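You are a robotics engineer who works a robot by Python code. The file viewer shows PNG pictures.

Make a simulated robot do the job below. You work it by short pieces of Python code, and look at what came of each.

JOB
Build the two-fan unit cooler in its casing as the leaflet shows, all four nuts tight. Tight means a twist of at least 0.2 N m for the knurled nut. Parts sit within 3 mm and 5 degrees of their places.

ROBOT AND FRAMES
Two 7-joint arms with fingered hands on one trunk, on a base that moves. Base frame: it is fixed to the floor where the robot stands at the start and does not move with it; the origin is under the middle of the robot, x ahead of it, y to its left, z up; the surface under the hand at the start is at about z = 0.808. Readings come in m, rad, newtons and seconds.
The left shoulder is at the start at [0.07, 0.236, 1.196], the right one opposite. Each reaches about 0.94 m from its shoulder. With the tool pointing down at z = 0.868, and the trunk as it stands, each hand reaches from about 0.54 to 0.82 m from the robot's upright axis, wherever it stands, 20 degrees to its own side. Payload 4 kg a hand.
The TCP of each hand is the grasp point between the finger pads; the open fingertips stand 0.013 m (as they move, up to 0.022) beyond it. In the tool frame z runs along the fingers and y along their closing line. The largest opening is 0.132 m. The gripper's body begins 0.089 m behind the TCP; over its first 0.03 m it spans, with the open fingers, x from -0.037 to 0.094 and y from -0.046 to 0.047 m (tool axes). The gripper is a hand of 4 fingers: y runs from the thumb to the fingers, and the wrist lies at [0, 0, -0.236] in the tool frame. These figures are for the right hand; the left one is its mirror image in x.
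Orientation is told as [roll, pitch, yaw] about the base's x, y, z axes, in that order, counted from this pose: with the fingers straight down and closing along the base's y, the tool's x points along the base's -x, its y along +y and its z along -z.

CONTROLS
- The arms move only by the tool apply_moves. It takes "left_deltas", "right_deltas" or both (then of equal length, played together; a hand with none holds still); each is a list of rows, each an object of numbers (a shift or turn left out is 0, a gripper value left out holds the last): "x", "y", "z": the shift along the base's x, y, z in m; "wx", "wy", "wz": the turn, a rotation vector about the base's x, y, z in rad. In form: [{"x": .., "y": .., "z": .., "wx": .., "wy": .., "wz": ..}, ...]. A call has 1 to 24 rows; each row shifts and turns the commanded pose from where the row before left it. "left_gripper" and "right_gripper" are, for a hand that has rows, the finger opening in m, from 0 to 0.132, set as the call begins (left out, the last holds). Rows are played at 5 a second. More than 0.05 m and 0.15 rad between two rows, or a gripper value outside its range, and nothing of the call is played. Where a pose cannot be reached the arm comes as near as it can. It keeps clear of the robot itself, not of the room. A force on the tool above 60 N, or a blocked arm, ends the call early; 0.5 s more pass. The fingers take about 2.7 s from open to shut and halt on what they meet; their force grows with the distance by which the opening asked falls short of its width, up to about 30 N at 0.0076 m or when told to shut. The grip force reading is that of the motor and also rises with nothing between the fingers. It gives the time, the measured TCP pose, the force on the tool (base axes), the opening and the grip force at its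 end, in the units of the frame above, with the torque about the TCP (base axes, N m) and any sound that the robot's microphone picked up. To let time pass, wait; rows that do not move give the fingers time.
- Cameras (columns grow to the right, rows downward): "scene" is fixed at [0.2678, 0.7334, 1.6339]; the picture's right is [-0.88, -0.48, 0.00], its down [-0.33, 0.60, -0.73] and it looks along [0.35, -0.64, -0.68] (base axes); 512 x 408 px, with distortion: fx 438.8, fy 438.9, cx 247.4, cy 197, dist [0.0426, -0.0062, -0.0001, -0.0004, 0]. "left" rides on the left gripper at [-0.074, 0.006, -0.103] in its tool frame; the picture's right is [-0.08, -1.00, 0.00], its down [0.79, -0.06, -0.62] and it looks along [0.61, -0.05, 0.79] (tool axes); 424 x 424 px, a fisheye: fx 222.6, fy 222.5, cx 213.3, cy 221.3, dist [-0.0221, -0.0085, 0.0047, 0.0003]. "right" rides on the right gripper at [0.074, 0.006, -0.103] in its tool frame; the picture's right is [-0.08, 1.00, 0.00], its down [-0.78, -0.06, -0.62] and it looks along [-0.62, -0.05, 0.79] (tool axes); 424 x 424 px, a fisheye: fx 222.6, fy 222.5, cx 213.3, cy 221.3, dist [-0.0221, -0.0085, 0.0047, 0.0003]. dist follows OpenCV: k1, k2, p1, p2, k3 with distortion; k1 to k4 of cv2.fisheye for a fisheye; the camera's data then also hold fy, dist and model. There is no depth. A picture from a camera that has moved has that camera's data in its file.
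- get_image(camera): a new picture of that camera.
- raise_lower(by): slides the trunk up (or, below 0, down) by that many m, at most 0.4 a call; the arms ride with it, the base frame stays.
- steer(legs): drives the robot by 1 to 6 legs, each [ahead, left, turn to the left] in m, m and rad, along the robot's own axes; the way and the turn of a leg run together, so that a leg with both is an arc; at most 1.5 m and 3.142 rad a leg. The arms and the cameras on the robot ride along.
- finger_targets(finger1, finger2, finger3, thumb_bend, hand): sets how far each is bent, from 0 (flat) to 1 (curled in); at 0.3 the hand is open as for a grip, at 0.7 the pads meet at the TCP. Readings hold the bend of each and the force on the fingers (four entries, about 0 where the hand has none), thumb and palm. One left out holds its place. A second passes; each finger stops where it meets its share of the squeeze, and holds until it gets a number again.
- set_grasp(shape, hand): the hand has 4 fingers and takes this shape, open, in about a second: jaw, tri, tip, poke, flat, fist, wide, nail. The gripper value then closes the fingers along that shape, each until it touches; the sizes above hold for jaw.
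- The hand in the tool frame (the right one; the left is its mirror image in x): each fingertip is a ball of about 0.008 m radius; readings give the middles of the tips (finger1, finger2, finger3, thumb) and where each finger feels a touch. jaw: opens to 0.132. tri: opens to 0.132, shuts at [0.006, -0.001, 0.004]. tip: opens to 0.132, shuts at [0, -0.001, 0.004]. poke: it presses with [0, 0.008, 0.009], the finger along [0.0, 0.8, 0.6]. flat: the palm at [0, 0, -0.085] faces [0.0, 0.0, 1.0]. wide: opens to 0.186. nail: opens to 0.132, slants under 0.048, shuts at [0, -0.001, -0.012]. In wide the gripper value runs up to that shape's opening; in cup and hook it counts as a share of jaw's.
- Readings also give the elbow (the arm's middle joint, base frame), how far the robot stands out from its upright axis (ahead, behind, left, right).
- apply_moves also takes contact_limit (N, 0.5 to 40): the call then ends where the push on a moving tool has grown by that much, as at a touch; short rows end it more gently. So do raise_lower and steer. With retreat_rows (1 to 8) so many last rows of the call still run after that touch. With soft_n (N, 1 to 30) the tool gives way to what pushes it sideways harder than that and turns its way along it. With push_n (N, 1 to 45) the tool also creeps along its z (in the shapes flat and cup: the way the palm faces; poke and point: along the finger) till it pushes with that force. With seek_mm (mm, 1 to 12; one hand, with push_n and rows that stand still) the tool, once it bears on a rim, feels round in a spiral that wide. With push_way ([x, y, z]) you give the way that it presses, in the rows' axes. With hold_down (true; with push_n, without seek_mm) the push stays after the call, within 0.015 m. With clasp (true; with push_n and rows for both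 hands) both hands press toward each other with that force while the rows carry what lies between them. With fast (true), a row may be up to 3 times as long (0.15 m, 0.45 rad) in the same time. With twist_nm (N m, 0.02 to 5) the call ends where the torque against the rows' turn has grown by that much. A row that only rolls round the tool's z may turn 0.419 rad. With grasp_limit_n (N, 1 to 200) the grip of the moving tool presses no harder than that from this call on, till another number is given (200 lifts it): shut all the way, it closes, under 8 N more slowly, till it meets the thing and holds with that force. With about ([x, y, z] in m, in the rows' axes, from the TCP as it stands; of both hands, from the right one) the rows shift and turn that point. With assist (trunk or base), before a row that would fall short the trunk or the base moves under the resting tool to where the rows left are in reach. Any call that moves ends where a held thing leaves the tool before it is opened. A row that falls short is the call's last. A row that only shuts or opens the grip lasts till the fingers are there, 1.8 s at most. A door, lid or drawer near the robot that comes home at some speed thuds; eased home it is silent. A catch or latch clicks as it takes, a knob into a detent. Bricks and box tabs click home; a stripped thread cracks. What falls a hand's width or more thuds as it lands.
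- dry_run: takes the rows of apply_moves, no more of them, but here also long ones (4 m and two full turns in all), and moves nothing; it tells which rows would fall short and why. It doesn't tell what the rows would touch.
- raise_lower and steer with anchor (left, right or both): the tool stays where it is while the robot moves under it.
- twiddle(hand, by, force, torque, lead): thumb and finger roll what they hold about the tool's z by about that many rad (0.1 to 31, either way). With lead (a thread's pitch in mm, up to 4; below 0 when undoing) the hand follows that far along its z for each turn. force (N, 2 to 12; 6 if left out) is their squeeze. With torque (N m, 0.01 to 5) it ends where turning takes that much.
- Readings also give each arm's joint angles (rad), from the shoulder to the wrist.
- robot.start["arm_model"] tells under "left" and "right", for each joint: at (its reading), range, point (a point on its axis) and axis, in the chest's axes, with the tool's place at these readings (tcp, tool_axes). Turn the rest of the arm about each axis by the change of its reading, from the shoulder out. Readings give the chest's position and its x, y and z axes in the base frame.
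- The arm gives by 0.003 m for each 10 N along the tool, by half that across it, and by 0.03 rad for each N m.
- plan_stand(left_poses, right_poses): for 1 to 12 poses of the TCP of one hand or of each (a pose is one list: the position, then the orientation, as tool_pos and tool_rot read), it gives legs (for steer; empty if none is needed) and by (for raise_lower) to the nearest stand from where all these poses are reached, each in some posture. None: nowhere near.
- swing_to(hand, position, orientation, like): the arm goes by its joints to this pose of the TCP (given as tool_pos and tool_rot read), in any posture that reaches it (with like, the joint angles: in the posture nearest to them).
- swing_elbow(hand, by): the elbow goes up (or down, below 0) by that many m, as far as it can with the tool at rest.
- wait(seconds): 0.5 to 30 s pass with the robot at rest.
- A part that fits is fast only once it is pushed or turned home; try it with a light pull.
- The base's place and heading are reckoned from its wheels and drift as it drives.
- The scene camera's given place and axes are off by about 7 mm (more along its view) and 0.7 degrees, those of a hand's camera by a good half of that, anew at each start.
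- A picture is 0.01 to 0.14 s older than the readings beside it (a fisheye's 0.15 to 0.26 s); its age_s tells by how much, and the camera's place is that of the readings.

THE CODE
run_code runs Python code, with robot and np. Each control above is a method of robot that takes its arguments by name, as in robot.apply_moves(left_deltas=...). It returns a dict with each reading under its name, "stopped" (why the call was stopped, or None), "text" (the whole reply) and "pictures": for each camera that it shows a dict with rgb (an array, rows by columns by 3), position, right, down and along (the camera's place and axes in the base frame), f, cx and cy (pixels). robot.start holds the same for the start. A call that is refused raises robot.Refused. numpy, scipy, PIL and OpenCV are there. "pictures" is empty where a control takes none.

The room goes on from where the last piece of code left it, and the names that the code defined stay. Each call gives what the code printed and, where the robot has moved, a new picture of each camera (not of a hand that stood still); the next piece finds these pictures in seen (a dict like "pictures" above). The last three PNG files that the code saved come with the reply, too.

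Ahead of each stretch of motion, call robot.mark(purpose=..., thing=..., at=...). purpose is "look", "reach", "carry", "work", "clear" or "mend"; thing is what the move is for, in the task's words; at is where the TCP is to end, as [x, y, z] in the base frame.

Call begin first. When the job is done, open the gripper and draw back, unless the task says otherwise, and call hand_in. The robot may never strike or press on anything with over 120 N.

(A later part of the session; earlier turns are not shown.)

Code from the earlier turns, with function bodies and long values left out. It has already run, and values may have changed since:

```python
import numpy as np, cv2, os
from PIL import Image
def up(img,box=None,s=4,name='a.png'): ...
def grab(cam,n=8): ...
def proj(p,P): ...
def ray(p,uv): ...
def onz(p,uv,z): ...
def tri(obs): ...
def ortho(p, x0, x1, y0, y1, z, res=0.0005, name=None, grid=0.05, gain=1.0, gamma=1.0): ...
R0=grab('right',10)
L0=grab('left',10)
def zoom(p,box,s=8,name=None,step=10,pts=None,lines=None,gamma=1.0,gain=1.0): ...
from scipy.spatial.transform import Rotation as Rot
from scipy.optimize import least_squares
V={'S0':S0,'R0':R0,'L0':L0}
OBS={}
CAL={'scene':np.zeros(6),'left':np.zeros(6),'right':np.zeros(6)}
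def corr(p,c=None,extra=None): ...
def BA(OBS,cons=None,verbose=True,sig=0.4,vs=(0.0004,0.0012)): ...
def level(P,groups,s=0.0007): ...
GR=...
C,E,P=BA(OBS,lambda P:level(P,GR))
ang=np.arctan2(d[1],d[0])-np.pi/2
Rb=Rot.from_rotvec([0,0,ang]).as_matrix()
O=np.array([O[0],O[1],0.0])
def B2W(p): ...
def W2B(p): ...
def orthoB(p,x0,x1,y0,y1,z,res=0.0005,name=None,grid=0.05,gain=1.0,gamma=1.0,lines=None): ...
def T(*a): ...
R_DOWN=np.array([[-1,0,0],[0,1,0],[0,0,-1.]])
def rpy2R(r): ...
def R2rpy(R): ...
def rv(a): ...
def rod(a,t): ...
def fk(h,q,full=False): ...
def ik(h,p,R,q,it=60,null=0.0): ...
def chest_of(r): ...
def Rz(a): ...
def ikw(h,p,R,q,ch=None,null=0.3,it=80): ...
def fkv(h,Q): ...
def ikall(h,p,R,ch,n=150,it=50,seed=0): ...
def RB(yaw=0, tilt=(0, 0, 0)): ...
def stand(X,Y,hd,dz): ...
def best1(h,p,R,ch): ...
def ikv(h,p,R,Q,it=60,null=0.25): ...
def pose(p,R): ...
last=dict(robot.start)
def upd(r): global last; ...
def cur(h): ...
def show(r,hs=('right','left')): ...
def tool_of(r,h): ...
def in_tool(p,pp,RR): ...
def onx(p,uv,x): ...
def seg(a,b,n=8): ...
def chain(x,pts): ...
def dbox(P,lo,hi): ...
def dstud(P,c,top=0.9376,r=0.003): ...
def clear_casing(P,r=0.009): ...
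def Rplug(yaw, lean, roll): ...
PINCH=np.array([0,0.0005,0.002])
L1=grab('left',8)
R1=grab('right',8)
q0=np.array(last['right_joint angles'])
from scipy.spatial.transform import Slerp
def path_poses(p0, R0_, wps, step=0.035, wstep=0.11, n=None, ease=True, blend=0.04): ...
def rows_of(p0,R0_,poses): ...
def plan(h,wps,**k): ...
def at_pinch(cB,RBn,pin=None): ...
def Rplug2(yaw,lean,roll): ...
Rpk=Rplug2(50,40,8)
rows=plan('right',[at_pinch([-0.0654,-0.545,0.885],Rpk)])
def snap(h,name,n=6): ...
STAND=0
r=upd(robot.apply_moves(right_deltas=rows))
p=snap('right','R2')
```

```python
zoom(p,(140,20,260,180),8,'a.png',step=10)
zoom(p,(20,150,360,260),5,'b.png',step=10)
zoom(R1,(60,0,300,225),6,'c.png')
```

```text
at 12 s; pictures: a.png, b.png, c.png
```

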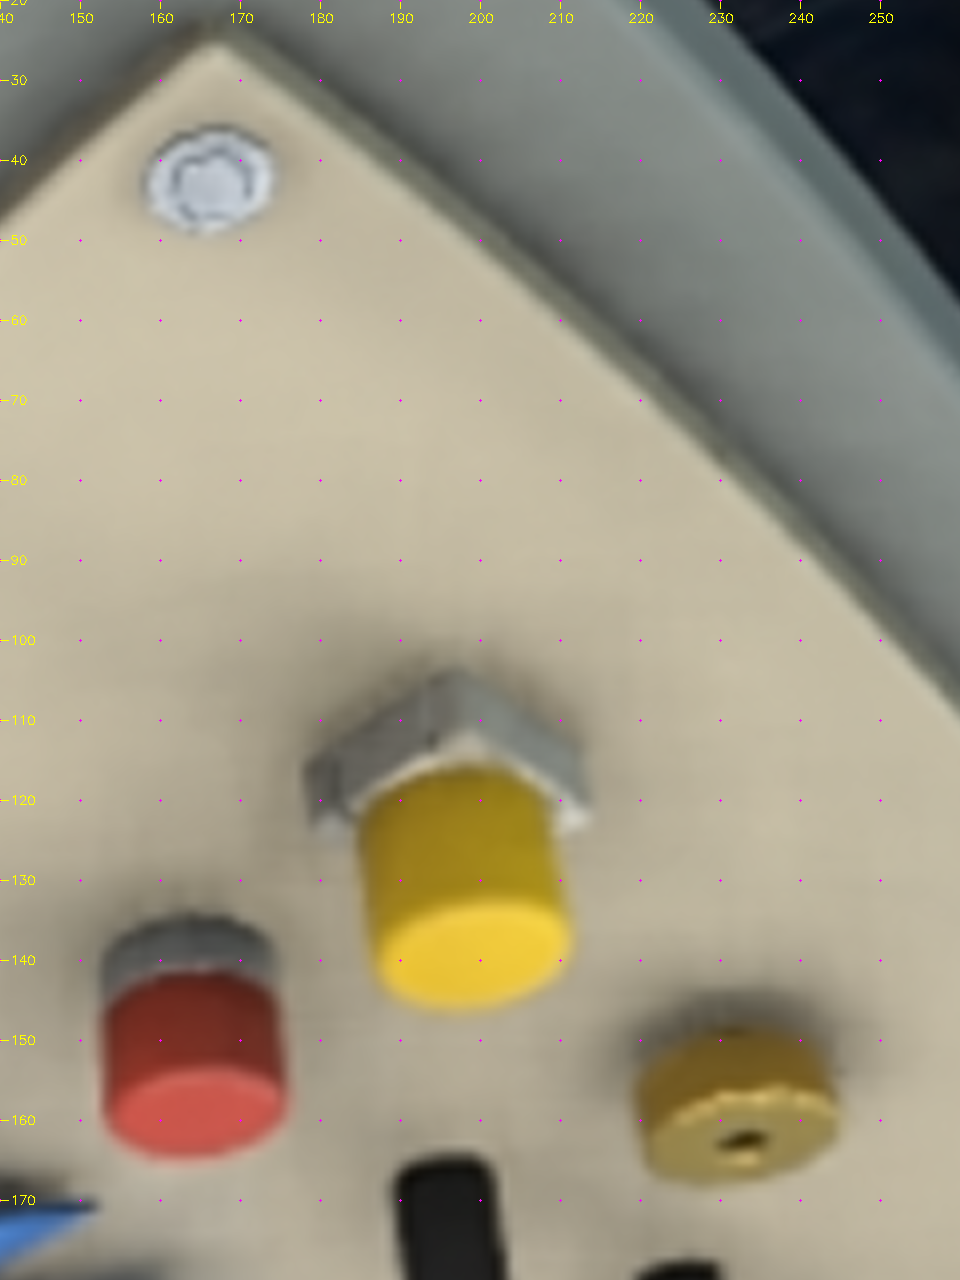

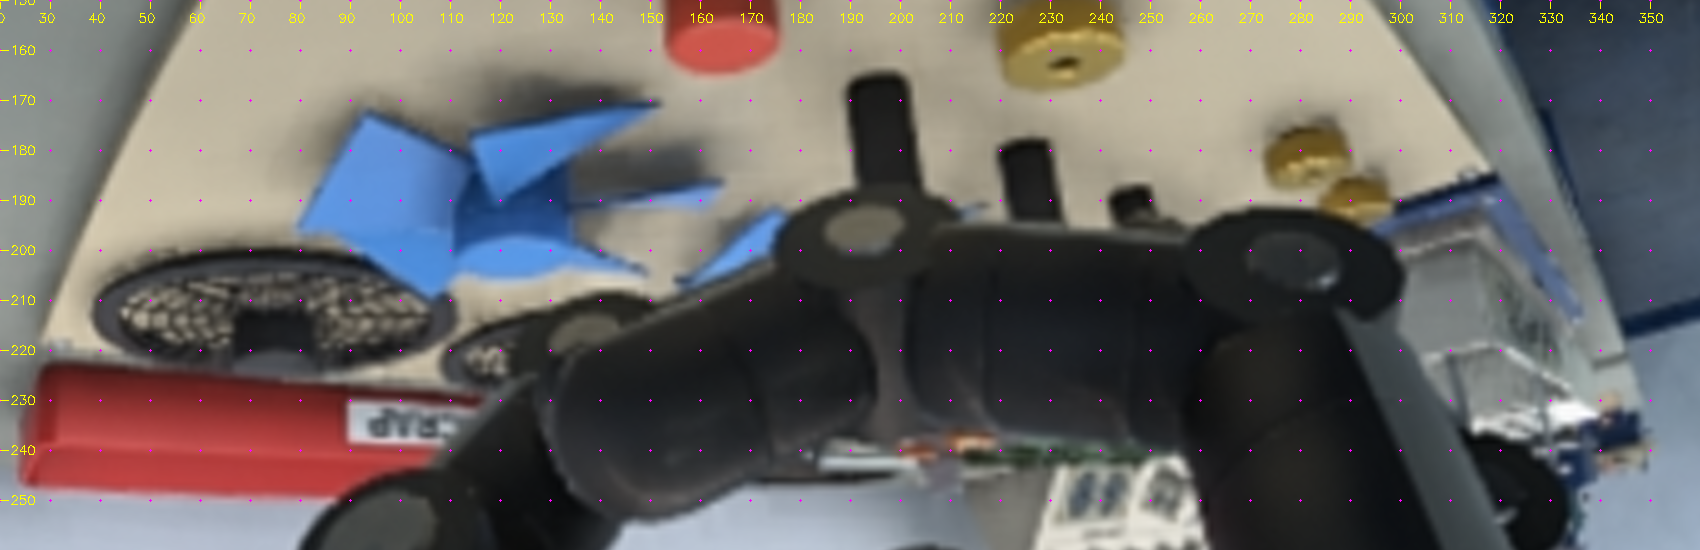

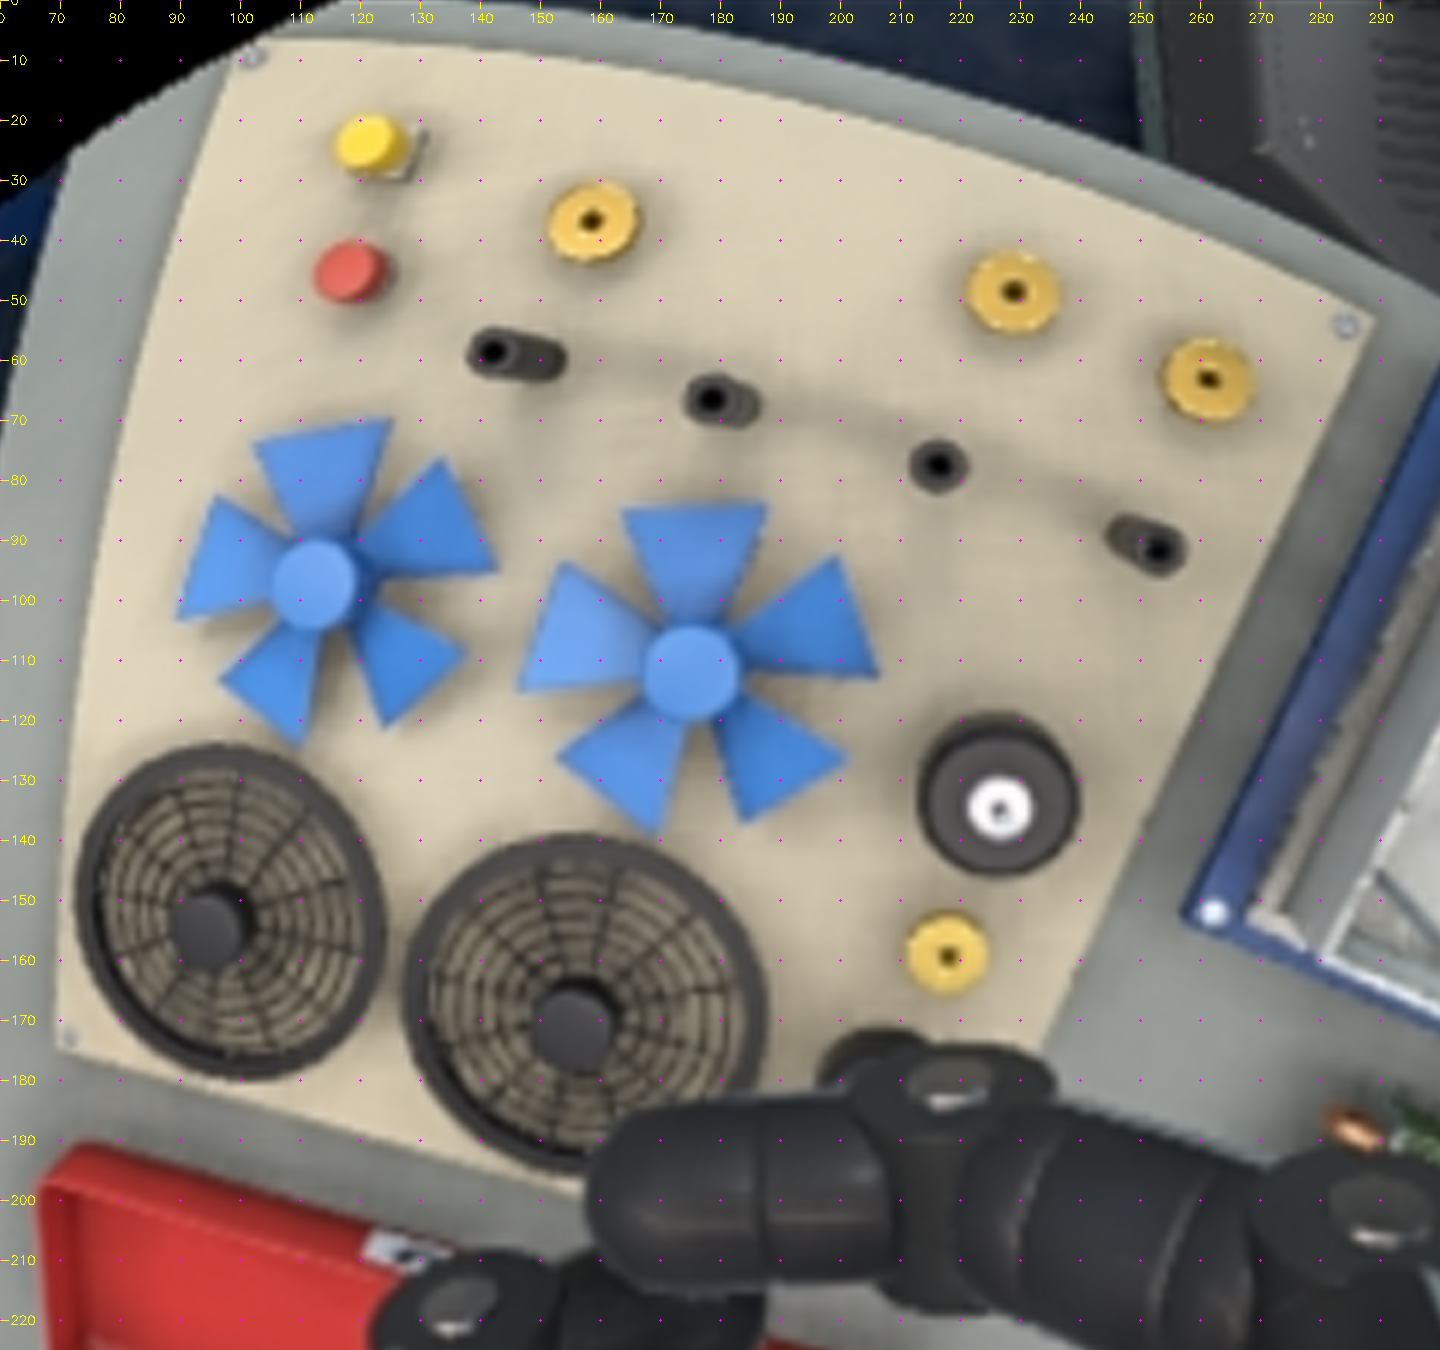

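```python
def g8(p): return cv2.cvtColor(np.clip(p['rgb'],0,255).astype(np.uint8),cv2.COLOR_RGB2GRAY)
def lk(a,b,obs,skip=()):
    names=[n for n in obs if n not in skip];p0=np.float32([obs[n] for n in names]).reshape(-1,1,2)
    p1,stt,err=cv2.calcOpticalFlowPyrLK(g8(a),g8(b),p0,None,winSize=(13,13),maxLevel=1)
    return {n:tuple(p1[i,0].astype(float)) for i,n in enumerate(names) if stt[i] and err[i]<6 and np.abs(p1[i,0]-p0[i,0]).max()<3}
OBS['R1']=lk(R0,R1,OBS['R0'],('m2','bdBL'));print(len(OBS['R1']))
OBS['R2']=dict(bdFR=(166.3,42.8),yel=(199.2,139.4),red=(164.6,159.3),n3=(232.7,162.8),n2=(282.3,184.8),f2=(123.3,201.3),g2=(75,222.6),bdBR=(31,219.5),wFR=(313.5,219.5),bsFR=(317,188.5))
OBS['R0']['bdBR']=(71.6,172.2)
OBS['L0'].pop('yel');OBS['L0'].pop('red')
def cons(P):
    r=level(P,GR)
    return r
for vs in((0.0004,0.0012),(0.001,0.002)):
    C,E,P=BA(OBS,cons,vs=vs)
    for n in('yel','red','bdFR','bdFL','n3','n1','f2','g2','drain','stBL','bsFR'): print('   ',n,W2B(P[n]))
```

```text
23
scene [-2.805   1.7815 10.3911 -0.6879  0.0191  1.6256] sd [3.3 3.3 5.8 2.6 2.4 2.4]
left [ 2.7372 -0.2103 -3.5712  3.1597 -0.9696 -0.0084] sd [2.5 1.7 2.3 2.8 2.6 2.7]
right [ 5.1217 -2.0021 -4.1029  2.7154 -0.2216 -0.8513] sd [2.2 2.  2.1 2.8 2.6 1.8]
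S0 rms 0.20 [ 0.  0. -0.  0. -0. -0.] []
L0 rms 0.22 [ 0.  -0.   0.   0.1 -0.2 -0. ] [('f2', [-0.6, -0.9])]
R0 rms 0.16 [-0.6  0.4  0.1  0.5  1.7 -0.5] []
R1 rms 0.13 [ 0.5 -0.2 -0.1 -1.4 -1.3  0.3] []
R2 rms 1.01 [-0.  -0.1  0.   0.4  0.1  0.6] [('wFR', [4.3, -0.6]), ('bsFR', [0.0, 0.9])]
    yel [-0.0672 -0.5366  0.828 ]
    red [-0.0255 -0.5311  0.823 ]
    bdFR [-0.0996 -0.599   0.8049]
    bdFL [-0.0985 -0.2558  0.8054]
    n3 [-0.0528 -0.4644  0.8169]
    n1 [-0.0616 -0.2875  0.8168]
    f2 [ 0.0712 -0.5123  0.8266]
    g2 [ 0.1961 -0.5325  0.8228]
    drain [-0.0016  0.1848  0.813 ]
    stBL [0.0593 0.1785 0.9415]
    bsFR [-0.0996 -0.215   0.8044]
scene [-2.2667  1.9364 10.8259 -0.5535 -0.1322  1.1367] sd [3.4 3.4 6.2 2.7 2.5 2.5]
left [ 2.6893 -0.1249 -3.0908  2.7883 -0.4933 -0.2026] sd [2.6 1.9 2.4 3.  2.9 2.9]
right [ 4.7512 -1.8378 -4.0553  2.7445 -0.0044 -1.2784] sd [2.4 2.1 2.3 2.9 2.7 2.1]
S0 rms 0.20 [ 0. -0. -0.  0. -0. -0.] []
L0 rms 0.22 [ 0.2 -0.3  0.2  0.1 -0.4 -0. ] [('f2', [-0.6, -0.9])]
R0 rms 0.16 [-0.9  0.8  0.1 -0.3  1.3 -0.6] []
R1 rms 0.13 [ 0.8 -0.2 -0.2 -1.3 -0.6  0.5] []
R2 rms 0.99 [-0.2 -0.3  0.   1.   0.2  1.1] [('wFR', [4.3, -0.6]), ('bsFR', [-0.0, 0.9])]
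    yel [-0.067  -0.5369  0.828 ]
    red [-0.0253 -0.5314  0.8231]
    bdFR [-0.0994 -0.5994  0.805 ]
    bdFL [-0.0984 -0.2561  0.8055]
    n3 [-0.0526 -0.4646  0.817 ]
    n1 [-0.0615 -0.2878  0.8169]
    f2 [ 0.0714 -0.5126  0.8267]
    g2 [ 0.1964 -0.5327  0.8229]
    drain [-0.0017  0.1844  0.8129]
    stBL [0.0592 0.1782 0.9414]
    bsFR [-0.0996 -0.2154  0.8045]
at 12 s; pictures: none, as the robot has not moved
```

```python
ims=[zoom(R0,(70,190,130,260),8,gamma=0.6),zoom(R0,(295,150,355,220),8,gamma=0.6),zoom(R0,(295,180,355,250),8,gamma=0.6)]
ims2=[zoom(R1,(145,172,205,242),8,gamma=0.6),zoom(R1,(145,250,205,320),8,gamma=0.6),zoom(V['R2'],(120,195,180,265),8,gamma=0.6)]
Image.fromarray(np.vstack([np.hstack(ims),np.hstack(ims2)])).save('a.png')
```

```text
at 12 s; pictures: a.png
```

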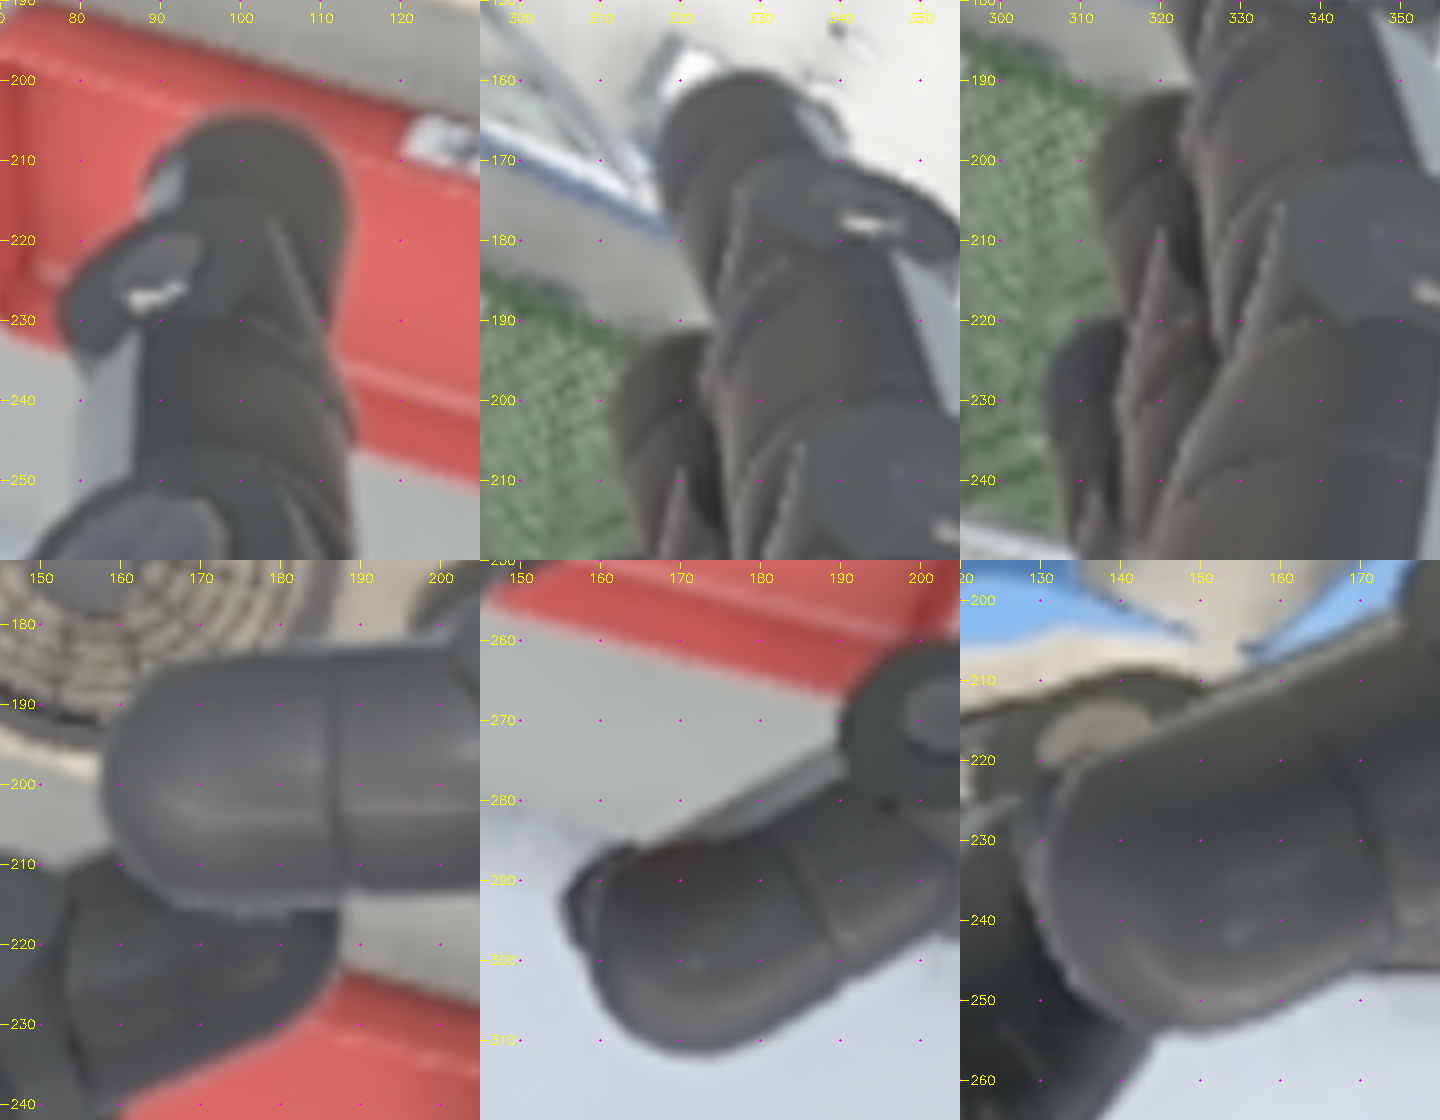

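```python
def mount(h):
    s=1 if h=='right' else -1
    al=np.array([-0.615*s,-0.047,0.787]);al/=np.linalg.norm(al);ri=np.array([-0.077,0.997*s,0]);ri-=al*(ri@al);ri/=np.linalg.norm(ri)
    q={k:V['R0'][k] for k in('f','fy','cx','cy','dist','model')}
    q.update(position=np.array([0.074*s,0.0064,-0.103]),right=ri,down=np.cross(al,ri),along=al,cam=h);return q
MT={h:mount(h) for h in('left','right')}
print(MT['left']['right'],MT['left']['down'],in_tool(L1,*cur('left'))['right'])
def tool_from(p):
    m=MT[p['cam']];Rm=np.stack([m['right'],m['down'],m['along']],1);Rc=np.stack([p['right'],p['down'],p['along']],1)
    U,_,Vt=np.linalg.svd(Rc@Rm.T);R=U@Vt;return np.asarray(p['position'])-R@m['position'],R
TIPS={'right':[((0,-0.0757,0.0042),[(93,206.5),(100,204.2),(106,205.2),(111,209),(113.8,215),(113.3,221)]),
((0.023,0.0742,0.005),[(317.2,170),(318.3,165),(322,160.7),(328,158.8),(333,159.8)]),
((0.0,0.0742,0.005),[(311.7,202),(313.5,196),(317,192.5),(322,191)]),
((-0.023,0.0742,0.005),[(305.4,229),(307,223.5),(311,220.3)]),
((0.023,-0.0151,-0.019),[(157.4,199),(159.5,191),(165,185.5),(172,183.5),(160,208.5),(166,214),(174,215.7)]),
((-0.023,-0.0228,-0.0438),[(158.8,300),(161,306),(166,310.3),(173,311.7),(179,310.3)]),
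((0.023,-0.0222,-0.044),[(130.5,238),(133,245.5),(139,251.5),(148,254),(156,252.7)]),
((0,-0.0214,-0.0019),[(187.5,219),(185.5,226),(181,230.5)])],'left':[]}
def tipres(h,c,r):
    q=corr(MT[h],c);out=[]
    for cen,pts in TIPS[h]:
        d=ray(q,pts);v=np.array(cen)-q['position'];out+=list(np.linalg.norm(np.cross(d,v),axis=1)-r)
    return np.array(out)
s=least_squares(lambda x:np.concatenate([tipres('right',x[:6],x[6])/0.0005,x[:6]/np.array([.003]*3+[.005]*3)]),np.r_[np.zeros(6),0.008],x_scale=0.001)
print(s.x*1000,np.sqrt(np.diag(np.linalg.inv(s.jac.T@s.jac)))*1000);print((tipres('right',s.x[:6],s.x[6])*1000).round(1))
```

```text
[-0.0767 -0.9971  0.0004] [ 0.7847 -0.0606 -0.6169] [-0.0758 -0.9972  0.0019]
[ 0.5715  0.0441 -6.4495  0.2026  0.9061 -6.71    8.1212] [0.4858 0.4776 0.313  3.8096 3.2053 2.0232 0.0951]
[ 1.4  0.3 -0.1 -0.1  0.3  0.6 -0.1  0.1  0.1 -0.1 -0.3 -0.2 -0.1 -0.1 -0.2  0.1  0.1 -0.4  0.5  0.4  0.1 -0.5  0.5  0.3 -0.1 -1.  -0.5 -0.2 -0.1  0.1 -0.3
 -0.1 -0.1 -0.3 -0.4 -0.8  0.1  0.8]
at 12 s; pictures: none, as the robot has not moved
```

```python
ODO={0:np.zeros(3)}   # true = Rz(th)*given + (dx,dy), for each stand
def odo_apply(q,o):
    R=Rz(o[2]);q=dict(q);q['position']=R@q['position']+[o[0],o[1],0]
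    for k in('right','down','along'): q[k]=R@q[k]
    return q
VEX={}
def corr2(p,c=None,o=None,extra=None):
    q=corr(p,c,extra)
    if p['cam']!='scene': q=odo_apply(q,ODO[p['stand']] if o is None else o)
    return q
LOOSE={'R0':8}
def BA(OBS,cons=None,verbose=True,sig=0.4,vs=(0.0003,0.0006),thr=0.9):
    views=list(OBS)
    names=sorted({n for v in views for n in OBS[v] if sum(n in OBS[w] for w in views)>1})
    idx={n:i for i,n in enumerate(names)}
    X0=np.array([tri([(corr2(V[v]),OBS[v][n]) for v in views if n in OBS[v]])[0] for n in names])
    cams=['scene','left','right'];sts=[k for k in ODO if k!=0];ns=3*len(sts);nv=6*len(views)
    x0=np.concatenate([np.concatenate([CAL[c] for c in cams])]+[ODO[k] for k in sts]+[np.zeros(nv),X0.ravel()])
    pri=np.array([.005,.005,.009,.009,.009,.009]+([.003,.003,.005]+[.005]*3)*2)
    vp=np.concatenate([np.array([1e-5]*6) if V[v]['cam']=='scene' else np.array([vs[0]]*3+[vs[1]]*3)*LOOSE.get(v,1) for v in views])
    ii={v:[idx[n] for n in OBS[v] if n in idx] for v in views}
    uv={v:np.array([OBS[v][n] for n in OBS[v] if n in idx]) for v in views}
    def unpack(x):
        C={c:x[6*i:6*i+6] for i,c in enumerate(cams)};Od={0:np.zeros(3)};Od.update({k:x[18+3*i:21+3*i] for i,k in enumerate(sts)})
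        return C,Od,x[18+ns:18+ns+nv].reshape(-1,6),x[18+ns+nv:].reshape(-1,3)
    def cam(v,j,C,Od,E): return corr2(V[v],C[V[v]['cam']],Od[V[v]['stand']],E[j])
    def f(x):
        C,Od,E,X=unpack(x)
        r=[x[:18]/pri,E.ravel()/vp,x[18:18+ns]/0.03]
        for j,v in enumerate(views):
            if len(ii[v]): r.append(((proj(cam(v,j,C,Od,E),X[ii[v]])-uv[v])/sig).ravel())
        for h in TIPS:
            if TIPS[h]: r.append(tipres(h,C[h],0.008)/0.001)
        if cons: r.append(np.asarray(cons({n:X[idx[n]] for n in names})))
        return np.concatenate(r)
    s=least_squares(f,x0,loss='soft_l1',f_scale=2.0,x_scale=0.001,max_nfev=40)
    C,Od,E,X=unpack(s.x)
    sd=np.sqrt(np.diag(np.linalg.inv(s.jac.T@s.jac)))
    if verbose:
        for i,c in enumerate(cams): print(c,(C[c]*1000).round(1),'sd',(sd[6*i:6*i+6]*1000).round(1))
        for k in sts: print('odo',k,(Od[k]*1000).round(1))
        for j,v in enumerate(views):
            if not len(ii[v]): continue
            e=proj(cam(v,j,C,Od,E),X[ii[v]])-uv[v]
            print(v,'rms %.2f'%np.sqrt((e**2).mean()),(E[j]*1000).round(1),[(names[i],e[k].round(1).tolist()) for k,i in enumerate(ii[v]) if np.abs(e[k]).max()>thr])
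        for h in TIPS:
            if TIPS[h]: print('tips rms',h,np.sqrt((tipres(h,C[h],0.008)**2).mean()).round(5))
    CAL.update(C);ODO.update(Od);VEX.update({v:E[j] for j,v in enumerate(views)})
    return {n:X[idx[n]] for n in names}
def cv(v): return corr2(V[v],extra=VEX.get(v))
OBS['R2'].pop('wFR');OBS['L0'].pop('f2')
P=BA(OBS,cons)
def reframe():
    global O,Rb,ang
    d=P['bsBL']-P['bsBR']+P['bsFL']-P['bsFR'];ang=np.arctan2(d[1],d[0])-np.pi/2
    O=np.mean([P[k] for k in GR[0]],0);O[2]=0;Rb=Rz(ang);print('frame',O,np.degrees(ang))
reframe()
for n in P: print(n,W2B(P[n]))
print('hand',W2B(tool_from(V['R2'])[0]),W2B(cur('right')[0]))
```

```text
scene [-2.1  1.5  8.3  2.  -0.2  0.5] sd [3.1 3.  4.5 2.5 2.4 2.3]
left [ 4.1  1.1 -6.4  3.1  2.8  1. ] sd [1.8 1.4 1.5 2.7 2.4 2.5]
right [ 0.9 -0.3 -6.4 -2.5 -1.2 -3.8] sd [0.4 0.4 0.6 2.2 2.5 1.6]
S0 rms 0.18 [ 0.  0. -0. -0. -0. -0.] []
L0 rms 0.16 [ 0. -0.  0. -0. -0.  0.] []
R0 rms 0.13 [-1.5  1.4  0.6 -0.4  2.  -1. ] []
R1 rms 0.13 [ 0.1 -0.1 -0.  -0.3 -0.1  0.1] []
R2 rms 0.23 [-0.1  0.1 -0.   0.3  0.2  0.1] []
tips rms right 0.00046
frame [ 0.4826 -0.1469  0.    ] -24.317964653474007
bdBL [ 0.2682 -0.2583  0.8079]
bdBR [ 0.2677 -0.6032  0.8088]
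bdFL [-0.0965 -0.2584  0.8082]
bdFR [-0.0969 -0.6019  0.808 ]
bhFR [0.135  0.2728 0.8184]
bsBL [0.0975 0.2175 0.8073]
bsBR [ 0.0975 -0.2177  0.8071]
bsFL [-0.0975  0.2178  0.8072]
bsFR [-0.0975 -0.2176  0.8066]
ccBR [0.0896 0.2547 0.8616]
ccFR [-0.0804  0.2549  0.8616]
chBR [0.0654 0.2771 0.862 ]
chFR [-0.0553  0.2772  0.8617]
drain [-0.0009  0.1844  0.8144]
f1 [ 0.0741 -0.3956  0.8299]
f2 [ 0.0742 -0.5147  0.8293]
g1 [ 0.2002 -0.4005  0.8255]
g2 [ 0.1994 -0.5348  0.8262]
htB [ 0.3558 -0.1511  0.8207]
htF [ 0.2866 -0.1524  0.8201]
m1 [ 0.0829 -0.2987  0.8371]
m2 [ 0.1954 -0.2953  0.837 ]
n1 [-0.0597 -0.2899  0.8194]
n2 [-0.0627 -0.349   0.8194]
n3 [-0.0501 -0.4672  0.8195]
n4 [ 0.139  -0.2938  0.8195]
red [-0.0228 -0.5338  0.8257]
s1 [-0.0051 -0.2904  0.8568]
s2 [-0.0051 -0.3502  0.8567]
s3 [-0.0051 -0.4103  0.8567]
s4 [-0.0051 -0.47    0.8568]
stBL [0.0598 0.1786 0.9437]
stBR [ 0.06   -0.1788  0.9437]
stFL [-0.0603  0.1787  0.9435]
stopB [ 0.0346 -0.1528  0.8168]
stopF [-0.0353 -0.1528  0.8168]
wBL [0.0836 0.199  0.8599]
wBR [ 0.0843 -0.1995  0.8597]
wFR [-0.084  -0.1996  0.8595]
yel [-0.0645 -0.5394  0.8304]
hand [-0.0668 -0.5423  0.8853] [-0.0662 -0.5435  0.8861]
at 12 s; pictures: none, as the robot has not moved
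```

```python
def circ(c,r,n=48):
    t=np.linspace(0,2*np.pi,n);return np.stack([c[0]+r*np.cos(t),c[1]+r*np.sin(t),np.full(n,c[2])],1)
def pB(q,Pb): return proj(q,B2W(Pb))
def zB(q,uv,z): return W2B(onz(q,uv,z))
q=cv('R2')
y=W2B(P['yel']);rd=W2B(P['red']);n3=W2B(P['n3'])
ls=[pB(q,circ([y[0],y[1],z],0.008)) for z in(y[2],y[2]-0.014)]+[pB(q,circ([rd[0],rd[1],z],0.009)) for z in(rd[2],rd[2]-0.012,rd[2]-0.018)]+[pB(q,circ([n3[0],n3[1],z],0.0125)) for z in(n3[2],n3[2]-0.009)]
ls+=[pB(q,np.array([[y[0]+a*0.008,y[1]+b*0.008,z] for a,b in((1,1),(1,-1),(-1,-1),(-1,1),(1,1))])) for z in(0.8165,0.8075)]
a=zoom(q,(140,90,260,180),10,None,lines=ls)
q=cv('L0');dr=W2B(P['drain'])
b=zoom(q,(145,55,185,100),20,None,lines=[pB(q,circ(dr,0.008)),pB(q,circ(dr,0.005)),pB(q,[[-.03,.197,.81],[.03,.197,.81]]),pB(q,[[-.03,.197,.86],[.03,.197,.86]])])
Image.fromarray(np.hstack([a,b])).save('a.png')
```

```text
at 12 s; pictures: a.png
```

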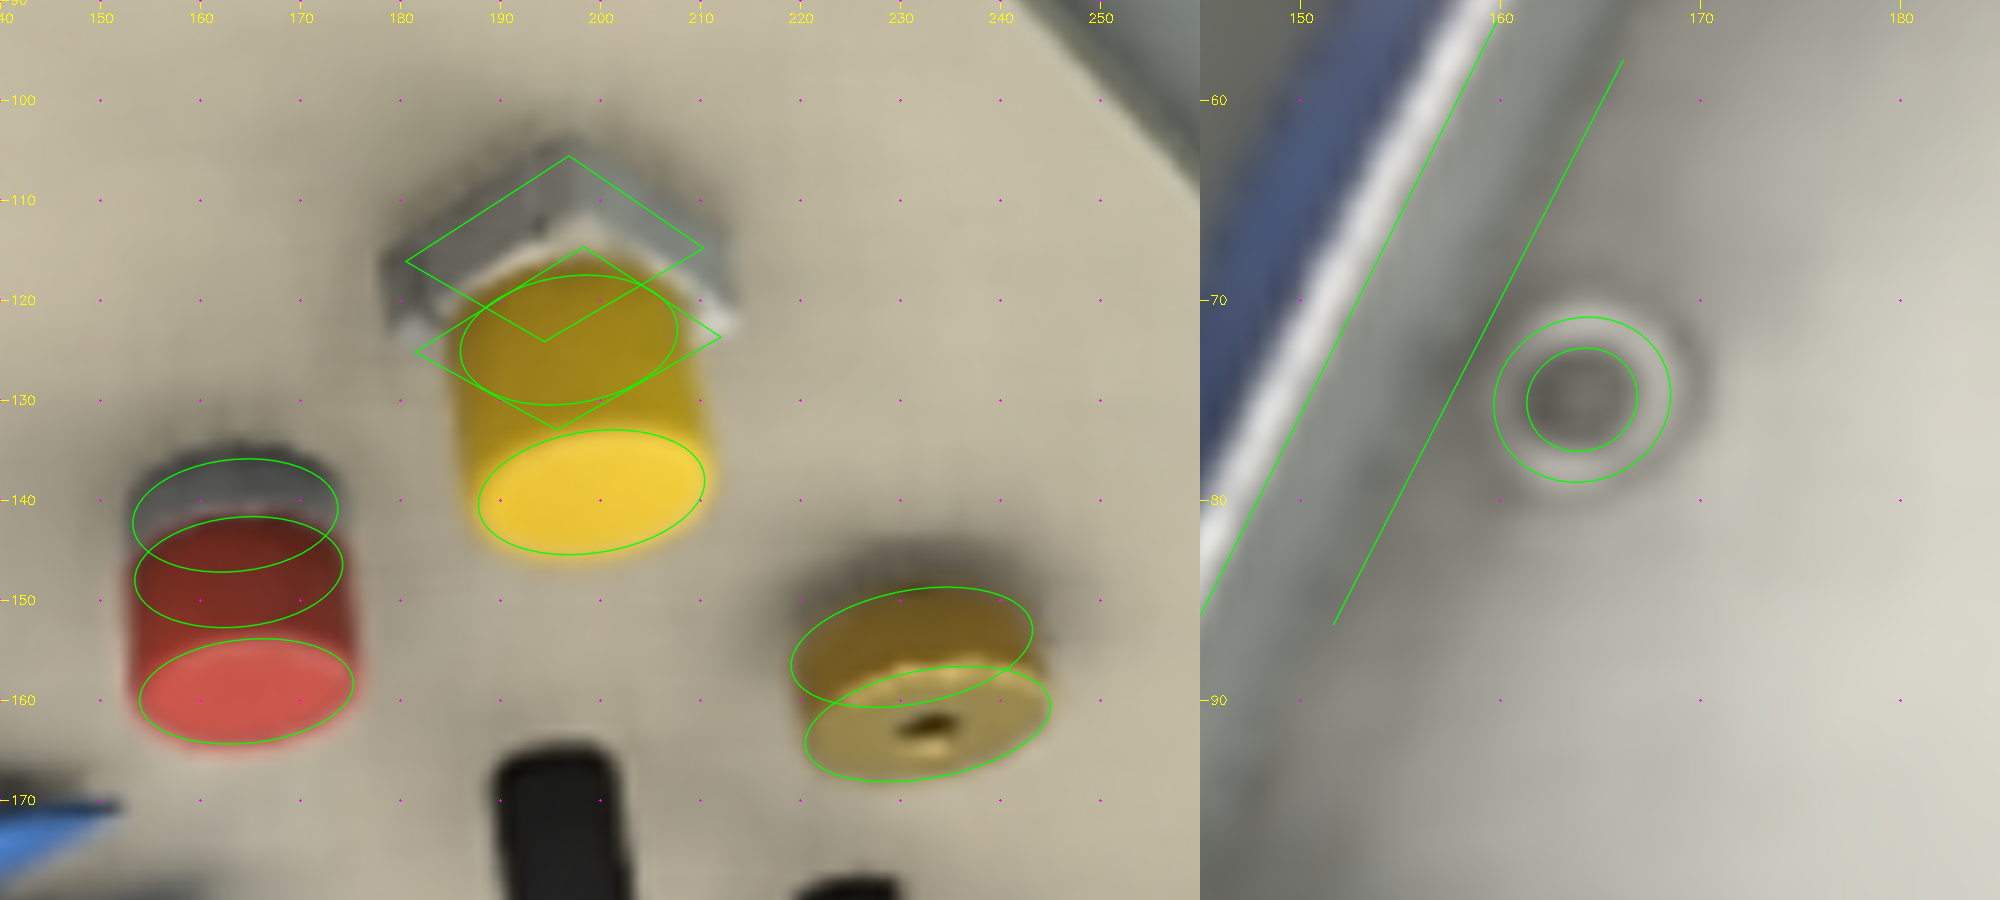

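```python
def cur(h):
    p=robot.get_image(camera=h)['pictures'][h];p=dict(p);p['cam']=h
    return tool_from(odo_apply(p,ODO[STAND]))
def rows_of(p0,R0_,poses):
    rows=[];p,R=p0,R0_;Ro=Rz(-ODO[STAND][2])
    for q,S in poses:
        d=Ro@(q-p);w=Ro@Rot.from_matrix(S@R.T).as_rotvec()
        rows.append(dict(x=float(d[0]),y=float(d[1]),z=float(d[2]),wx=float(w[0]),wy=float(w[1]),wz=float(w[2])));p,R=q,S
    return rows
def mark(purpose,thing,atW):
    o=ODO[STAND];a=Rz(-o[2])@(np.asarray(atW)-[o[0],o[1],0]);robot.mark(purpose=purpose,thing=thing,at=[round(float(v),4) for v in a])
def err(h,tgt):
    p,R=cur(h);print(h,'err to aim mm',((p-tgt[0])@Rb*1000).round(1),'deg',np.degrees(Rb.T@Rot.from_matrix(R@tgt[1].T).as_rotvec()).round(2))
def snap(h,name,n=6):
    p=grab(h,n);p['cam']=h;p['stand']=STAND
    if h!='scene':
        p['read']=tool_of(last,h);p['q']=last[h+'_joint angles'];p['tips']=last[h+'_fingertips']
    V[name]=p;return p
PINCH=np.array([0,0.0016,0.002])
tg=at_pinch([y[0],y[1],0.8245],Rpk)
mark('reach','yellow drain plug',tg[0])
rows=plan('right',[tg],step=0.018);print(len(rows))
r=upd(robot.apply_moves(right_deltas=rows));show(r,('right',));err('right',tg)
snap('right','R3');q=cv('R3')
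ls=[pB(q,circ([y[0],y[1],z],0.0085)) for z in(y[2],y[2]-0.0155)]+[pB(q,circ([rd[0],rd[1],z],0.0095)) for z in(rd[2],rd[2]-0.012,rd[2]-0.018)]
zoom(q,(100,100,320,290),6,'a.png',lines=ls,pts=proj(q,[P['bdFR']]))
```

```text
5
t 13.5 stopped: None
  right B [-0.0623 -0.543   0.8264] rpyB [  8.37 -40.01  51.39] F [0.0, -0.1, -0.7] T [0.01, -0.02, -0.02] open 0.0326 gf 0.0
     q [1.096, 2.175, -1.922, 1.686, -0.412, 0.812, -0.796] bend [1.0, 0.6, 1.0, 0.44] ff [0.0, 0.1, 0.1, 0.1, 0.0, 0.1]
  | right joints allow a turn about the tool's z of: [4.189, -2.793]
right err to aim mm [ 1.5 -1.5  0.6] deg [0.18 0.21 0.  ]
at 13 s; pictures: scene, right, a.png
```

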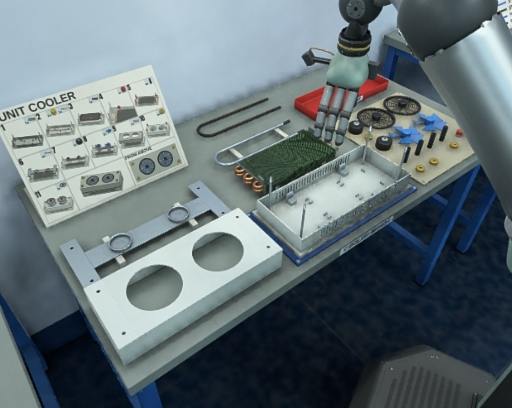

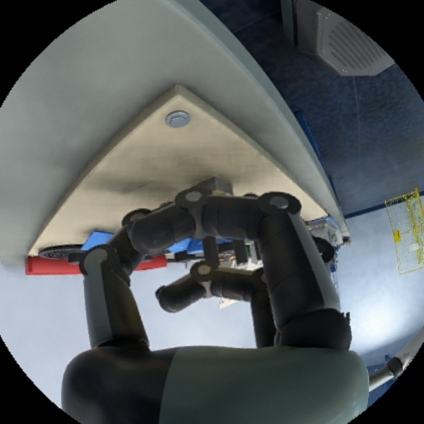

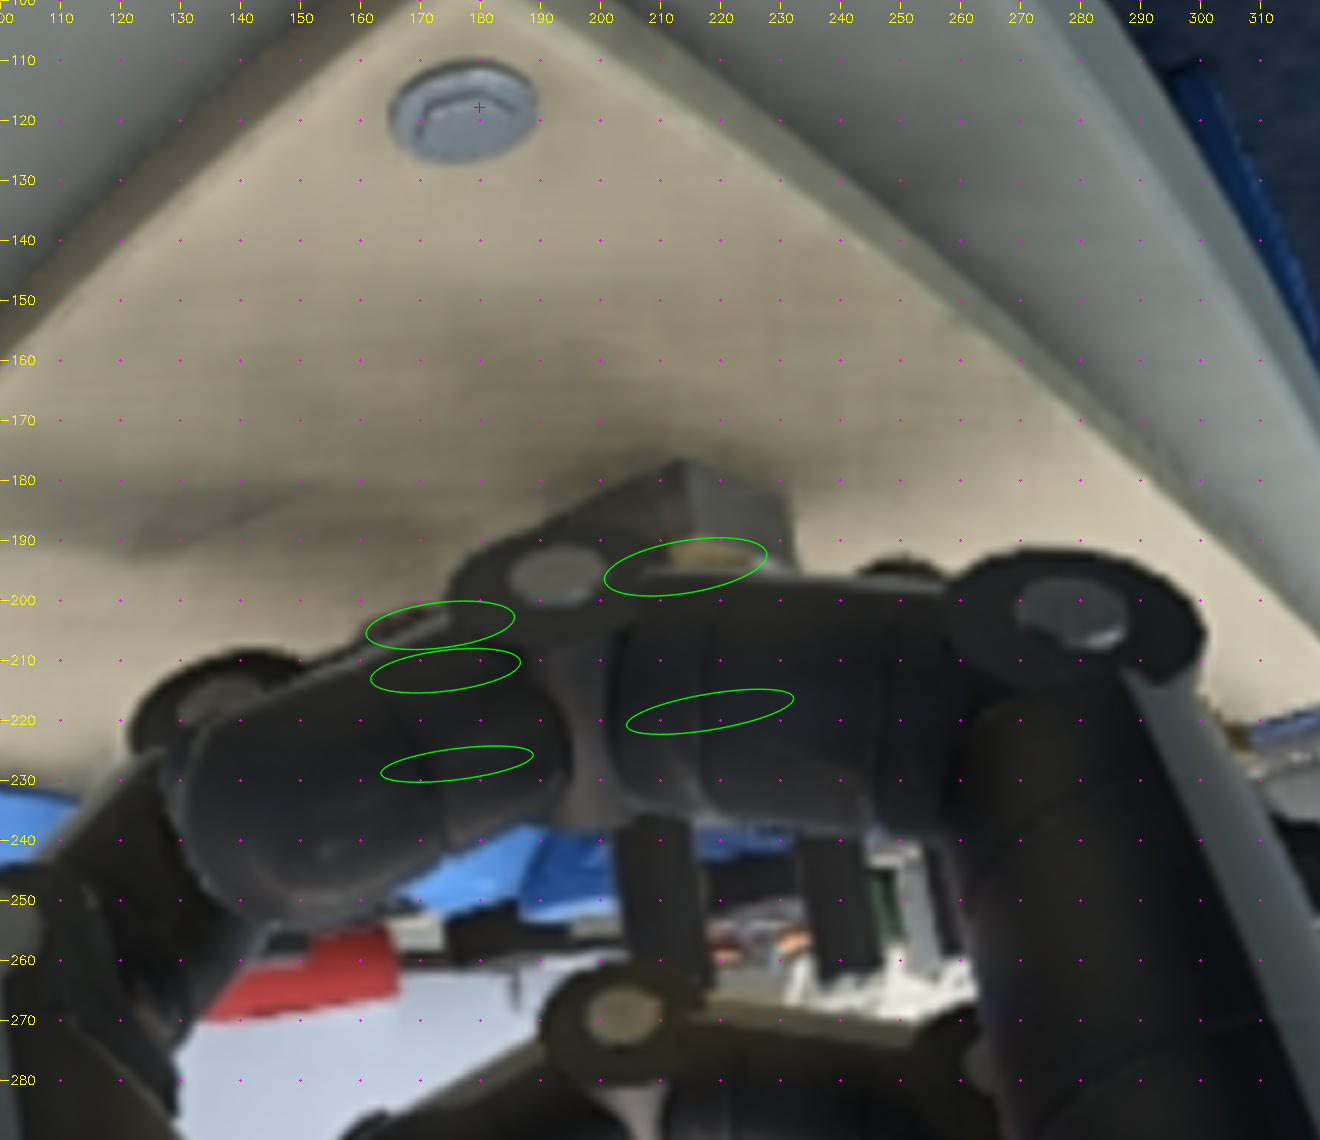

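```python
print('read',W2B(last['right_tool_pos']),'aim',W2B(tg[0]))
r=upd(robot.finger_targets(hand='right',finger2=0.67,thumb_bend=0.665));show(r,('right',));print(r['right_fingertips'])
r=upd(robot.wait(seconds=0.5));show(r,('right',));print(r['right_fingertips'])
```

```text
read [-0.0622 -0.5436  0.826 ] aim [-0.0637 -0.5415  0.8258]
t 14.7 stopped: None
  right B [-0.0618 -0.5435  0.8277] rpyB [  8.26 -40.08  51.58] F [2.9, -2.5, 3.6] T [0.03, -0.02, 0.03] open 0.0341 gf 13.0
     q [1.094, 2.175, -1.92, 1.686, -0.412, 0.813, -0.796] bend [1.0, 0.64, 1.0, 0.66] ff [0.1, 12.3, 0.0, 0.0, 14.1, 0.1]
  | left_mean force: [0.02, 0.0, 0.09] | right_mean force: [1.01, -0.91, 1.76] | right_touch: [-, [0.0018, 0.0129, 0.0064], -, [0.0032, -0.0075, 0.0047]]
[[0.0223, -0.0211, -0.0441], [0.0003, 0.0166, 0.0068], [-0.0227, -0.0231, -0.0438], [-0.0002, -0.0124, -0.0008]]
t 15.2 stopped: None
  right B [-0.0619 -0.5435  0.8279] rpyB [  8.19 -40.09  51.61] F [3.5, -2.6, 2.4] T [0.0, -0.04, -0.02] open 0.0341 gf 12.2
     q [1.094, 2.175, -1.92, 1.688, -0.41, 0.812, -0.796] bend [1.0, 0.64, 1.0, 0.67] ff [0.0, 11.4, 0.1, 0.0, 13.7, 0.0]
  | left_mean force: [0.03, -0.16, 0.1] | right_mean force: [2.38, -2.85, 3.18] | right_touch: [-, [0.0012, 0.0123, 0.0075], -, [0.0021, -0.0068, 0.0038]]
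[[0.0223, -0.0211, -0.0441], [0.0003, 0.0166, 0.0068], [-0.0227, -0.0231, -0.0438], [-0.0002, -0.0124, -0.0008]]
at 15 s; pictures: scene
```

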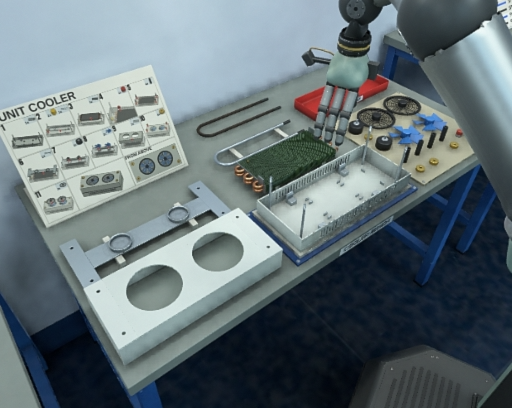

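```python
pg,Rg=cur('right')
tg=(pg+[0,0,0.06],Rg)
mark('carry','yellow drain plug',tg[0])
rows=[dict(z=v) for v in(0.003,0.005,0.008,0.014,0.02,0.01)]
r=upd(robot.apply_moves(right_deltas=rows));show(r,('right',));print(r['right_fingertips'])
snap('right','R4');q=cv('R4')
yt=W2B(cur('right')[0]-pg+B2W(y))
ls=[pB(q,circ([yt[0],yt[1],z],0.0085)) for z in(yt[2],yt[2]-0.0155)]+[pB(q,circ([yt[0],yt[1],yt[2]-0.0215],0.0045))]
zoom(q,(130,90,300,260),7,'a.png',lines=ls,gamma=0.8)
```

```text
t 16.9 stopped: None
  right B [-0.063  -0.5417  0.8854] rpyB [  8.39 -39.92  51.36] F [0.9, 0.6, 0.2] T [0.0, -0.01, 0.05] open 0.0331 gf 9.5
     q [1.019, 2.276, -1.742, 1.759, -0.511, 0.86, -0.773] bend [1.0, 0.64, 1.0, 0.66] ff [0.1, 9.5, 0.1, 0.1, 9.5, 0.0]
  | right_touch: [-, [0.0003, 0.0122, 0.0049], -, [-0.0007, -0.0046, 0.0008]] | right joints allow a turn about the tool's z of: [4.189, -2.967]
[[0.0223, -0.0211, -0.0441], [0.0003, 0.0166, 0.0068], [-0.0227, -0.0231, -0.0438], [-0.0003, -0.011, -0.0028]]
at 17 s; pictures: scene, right, a.png
```

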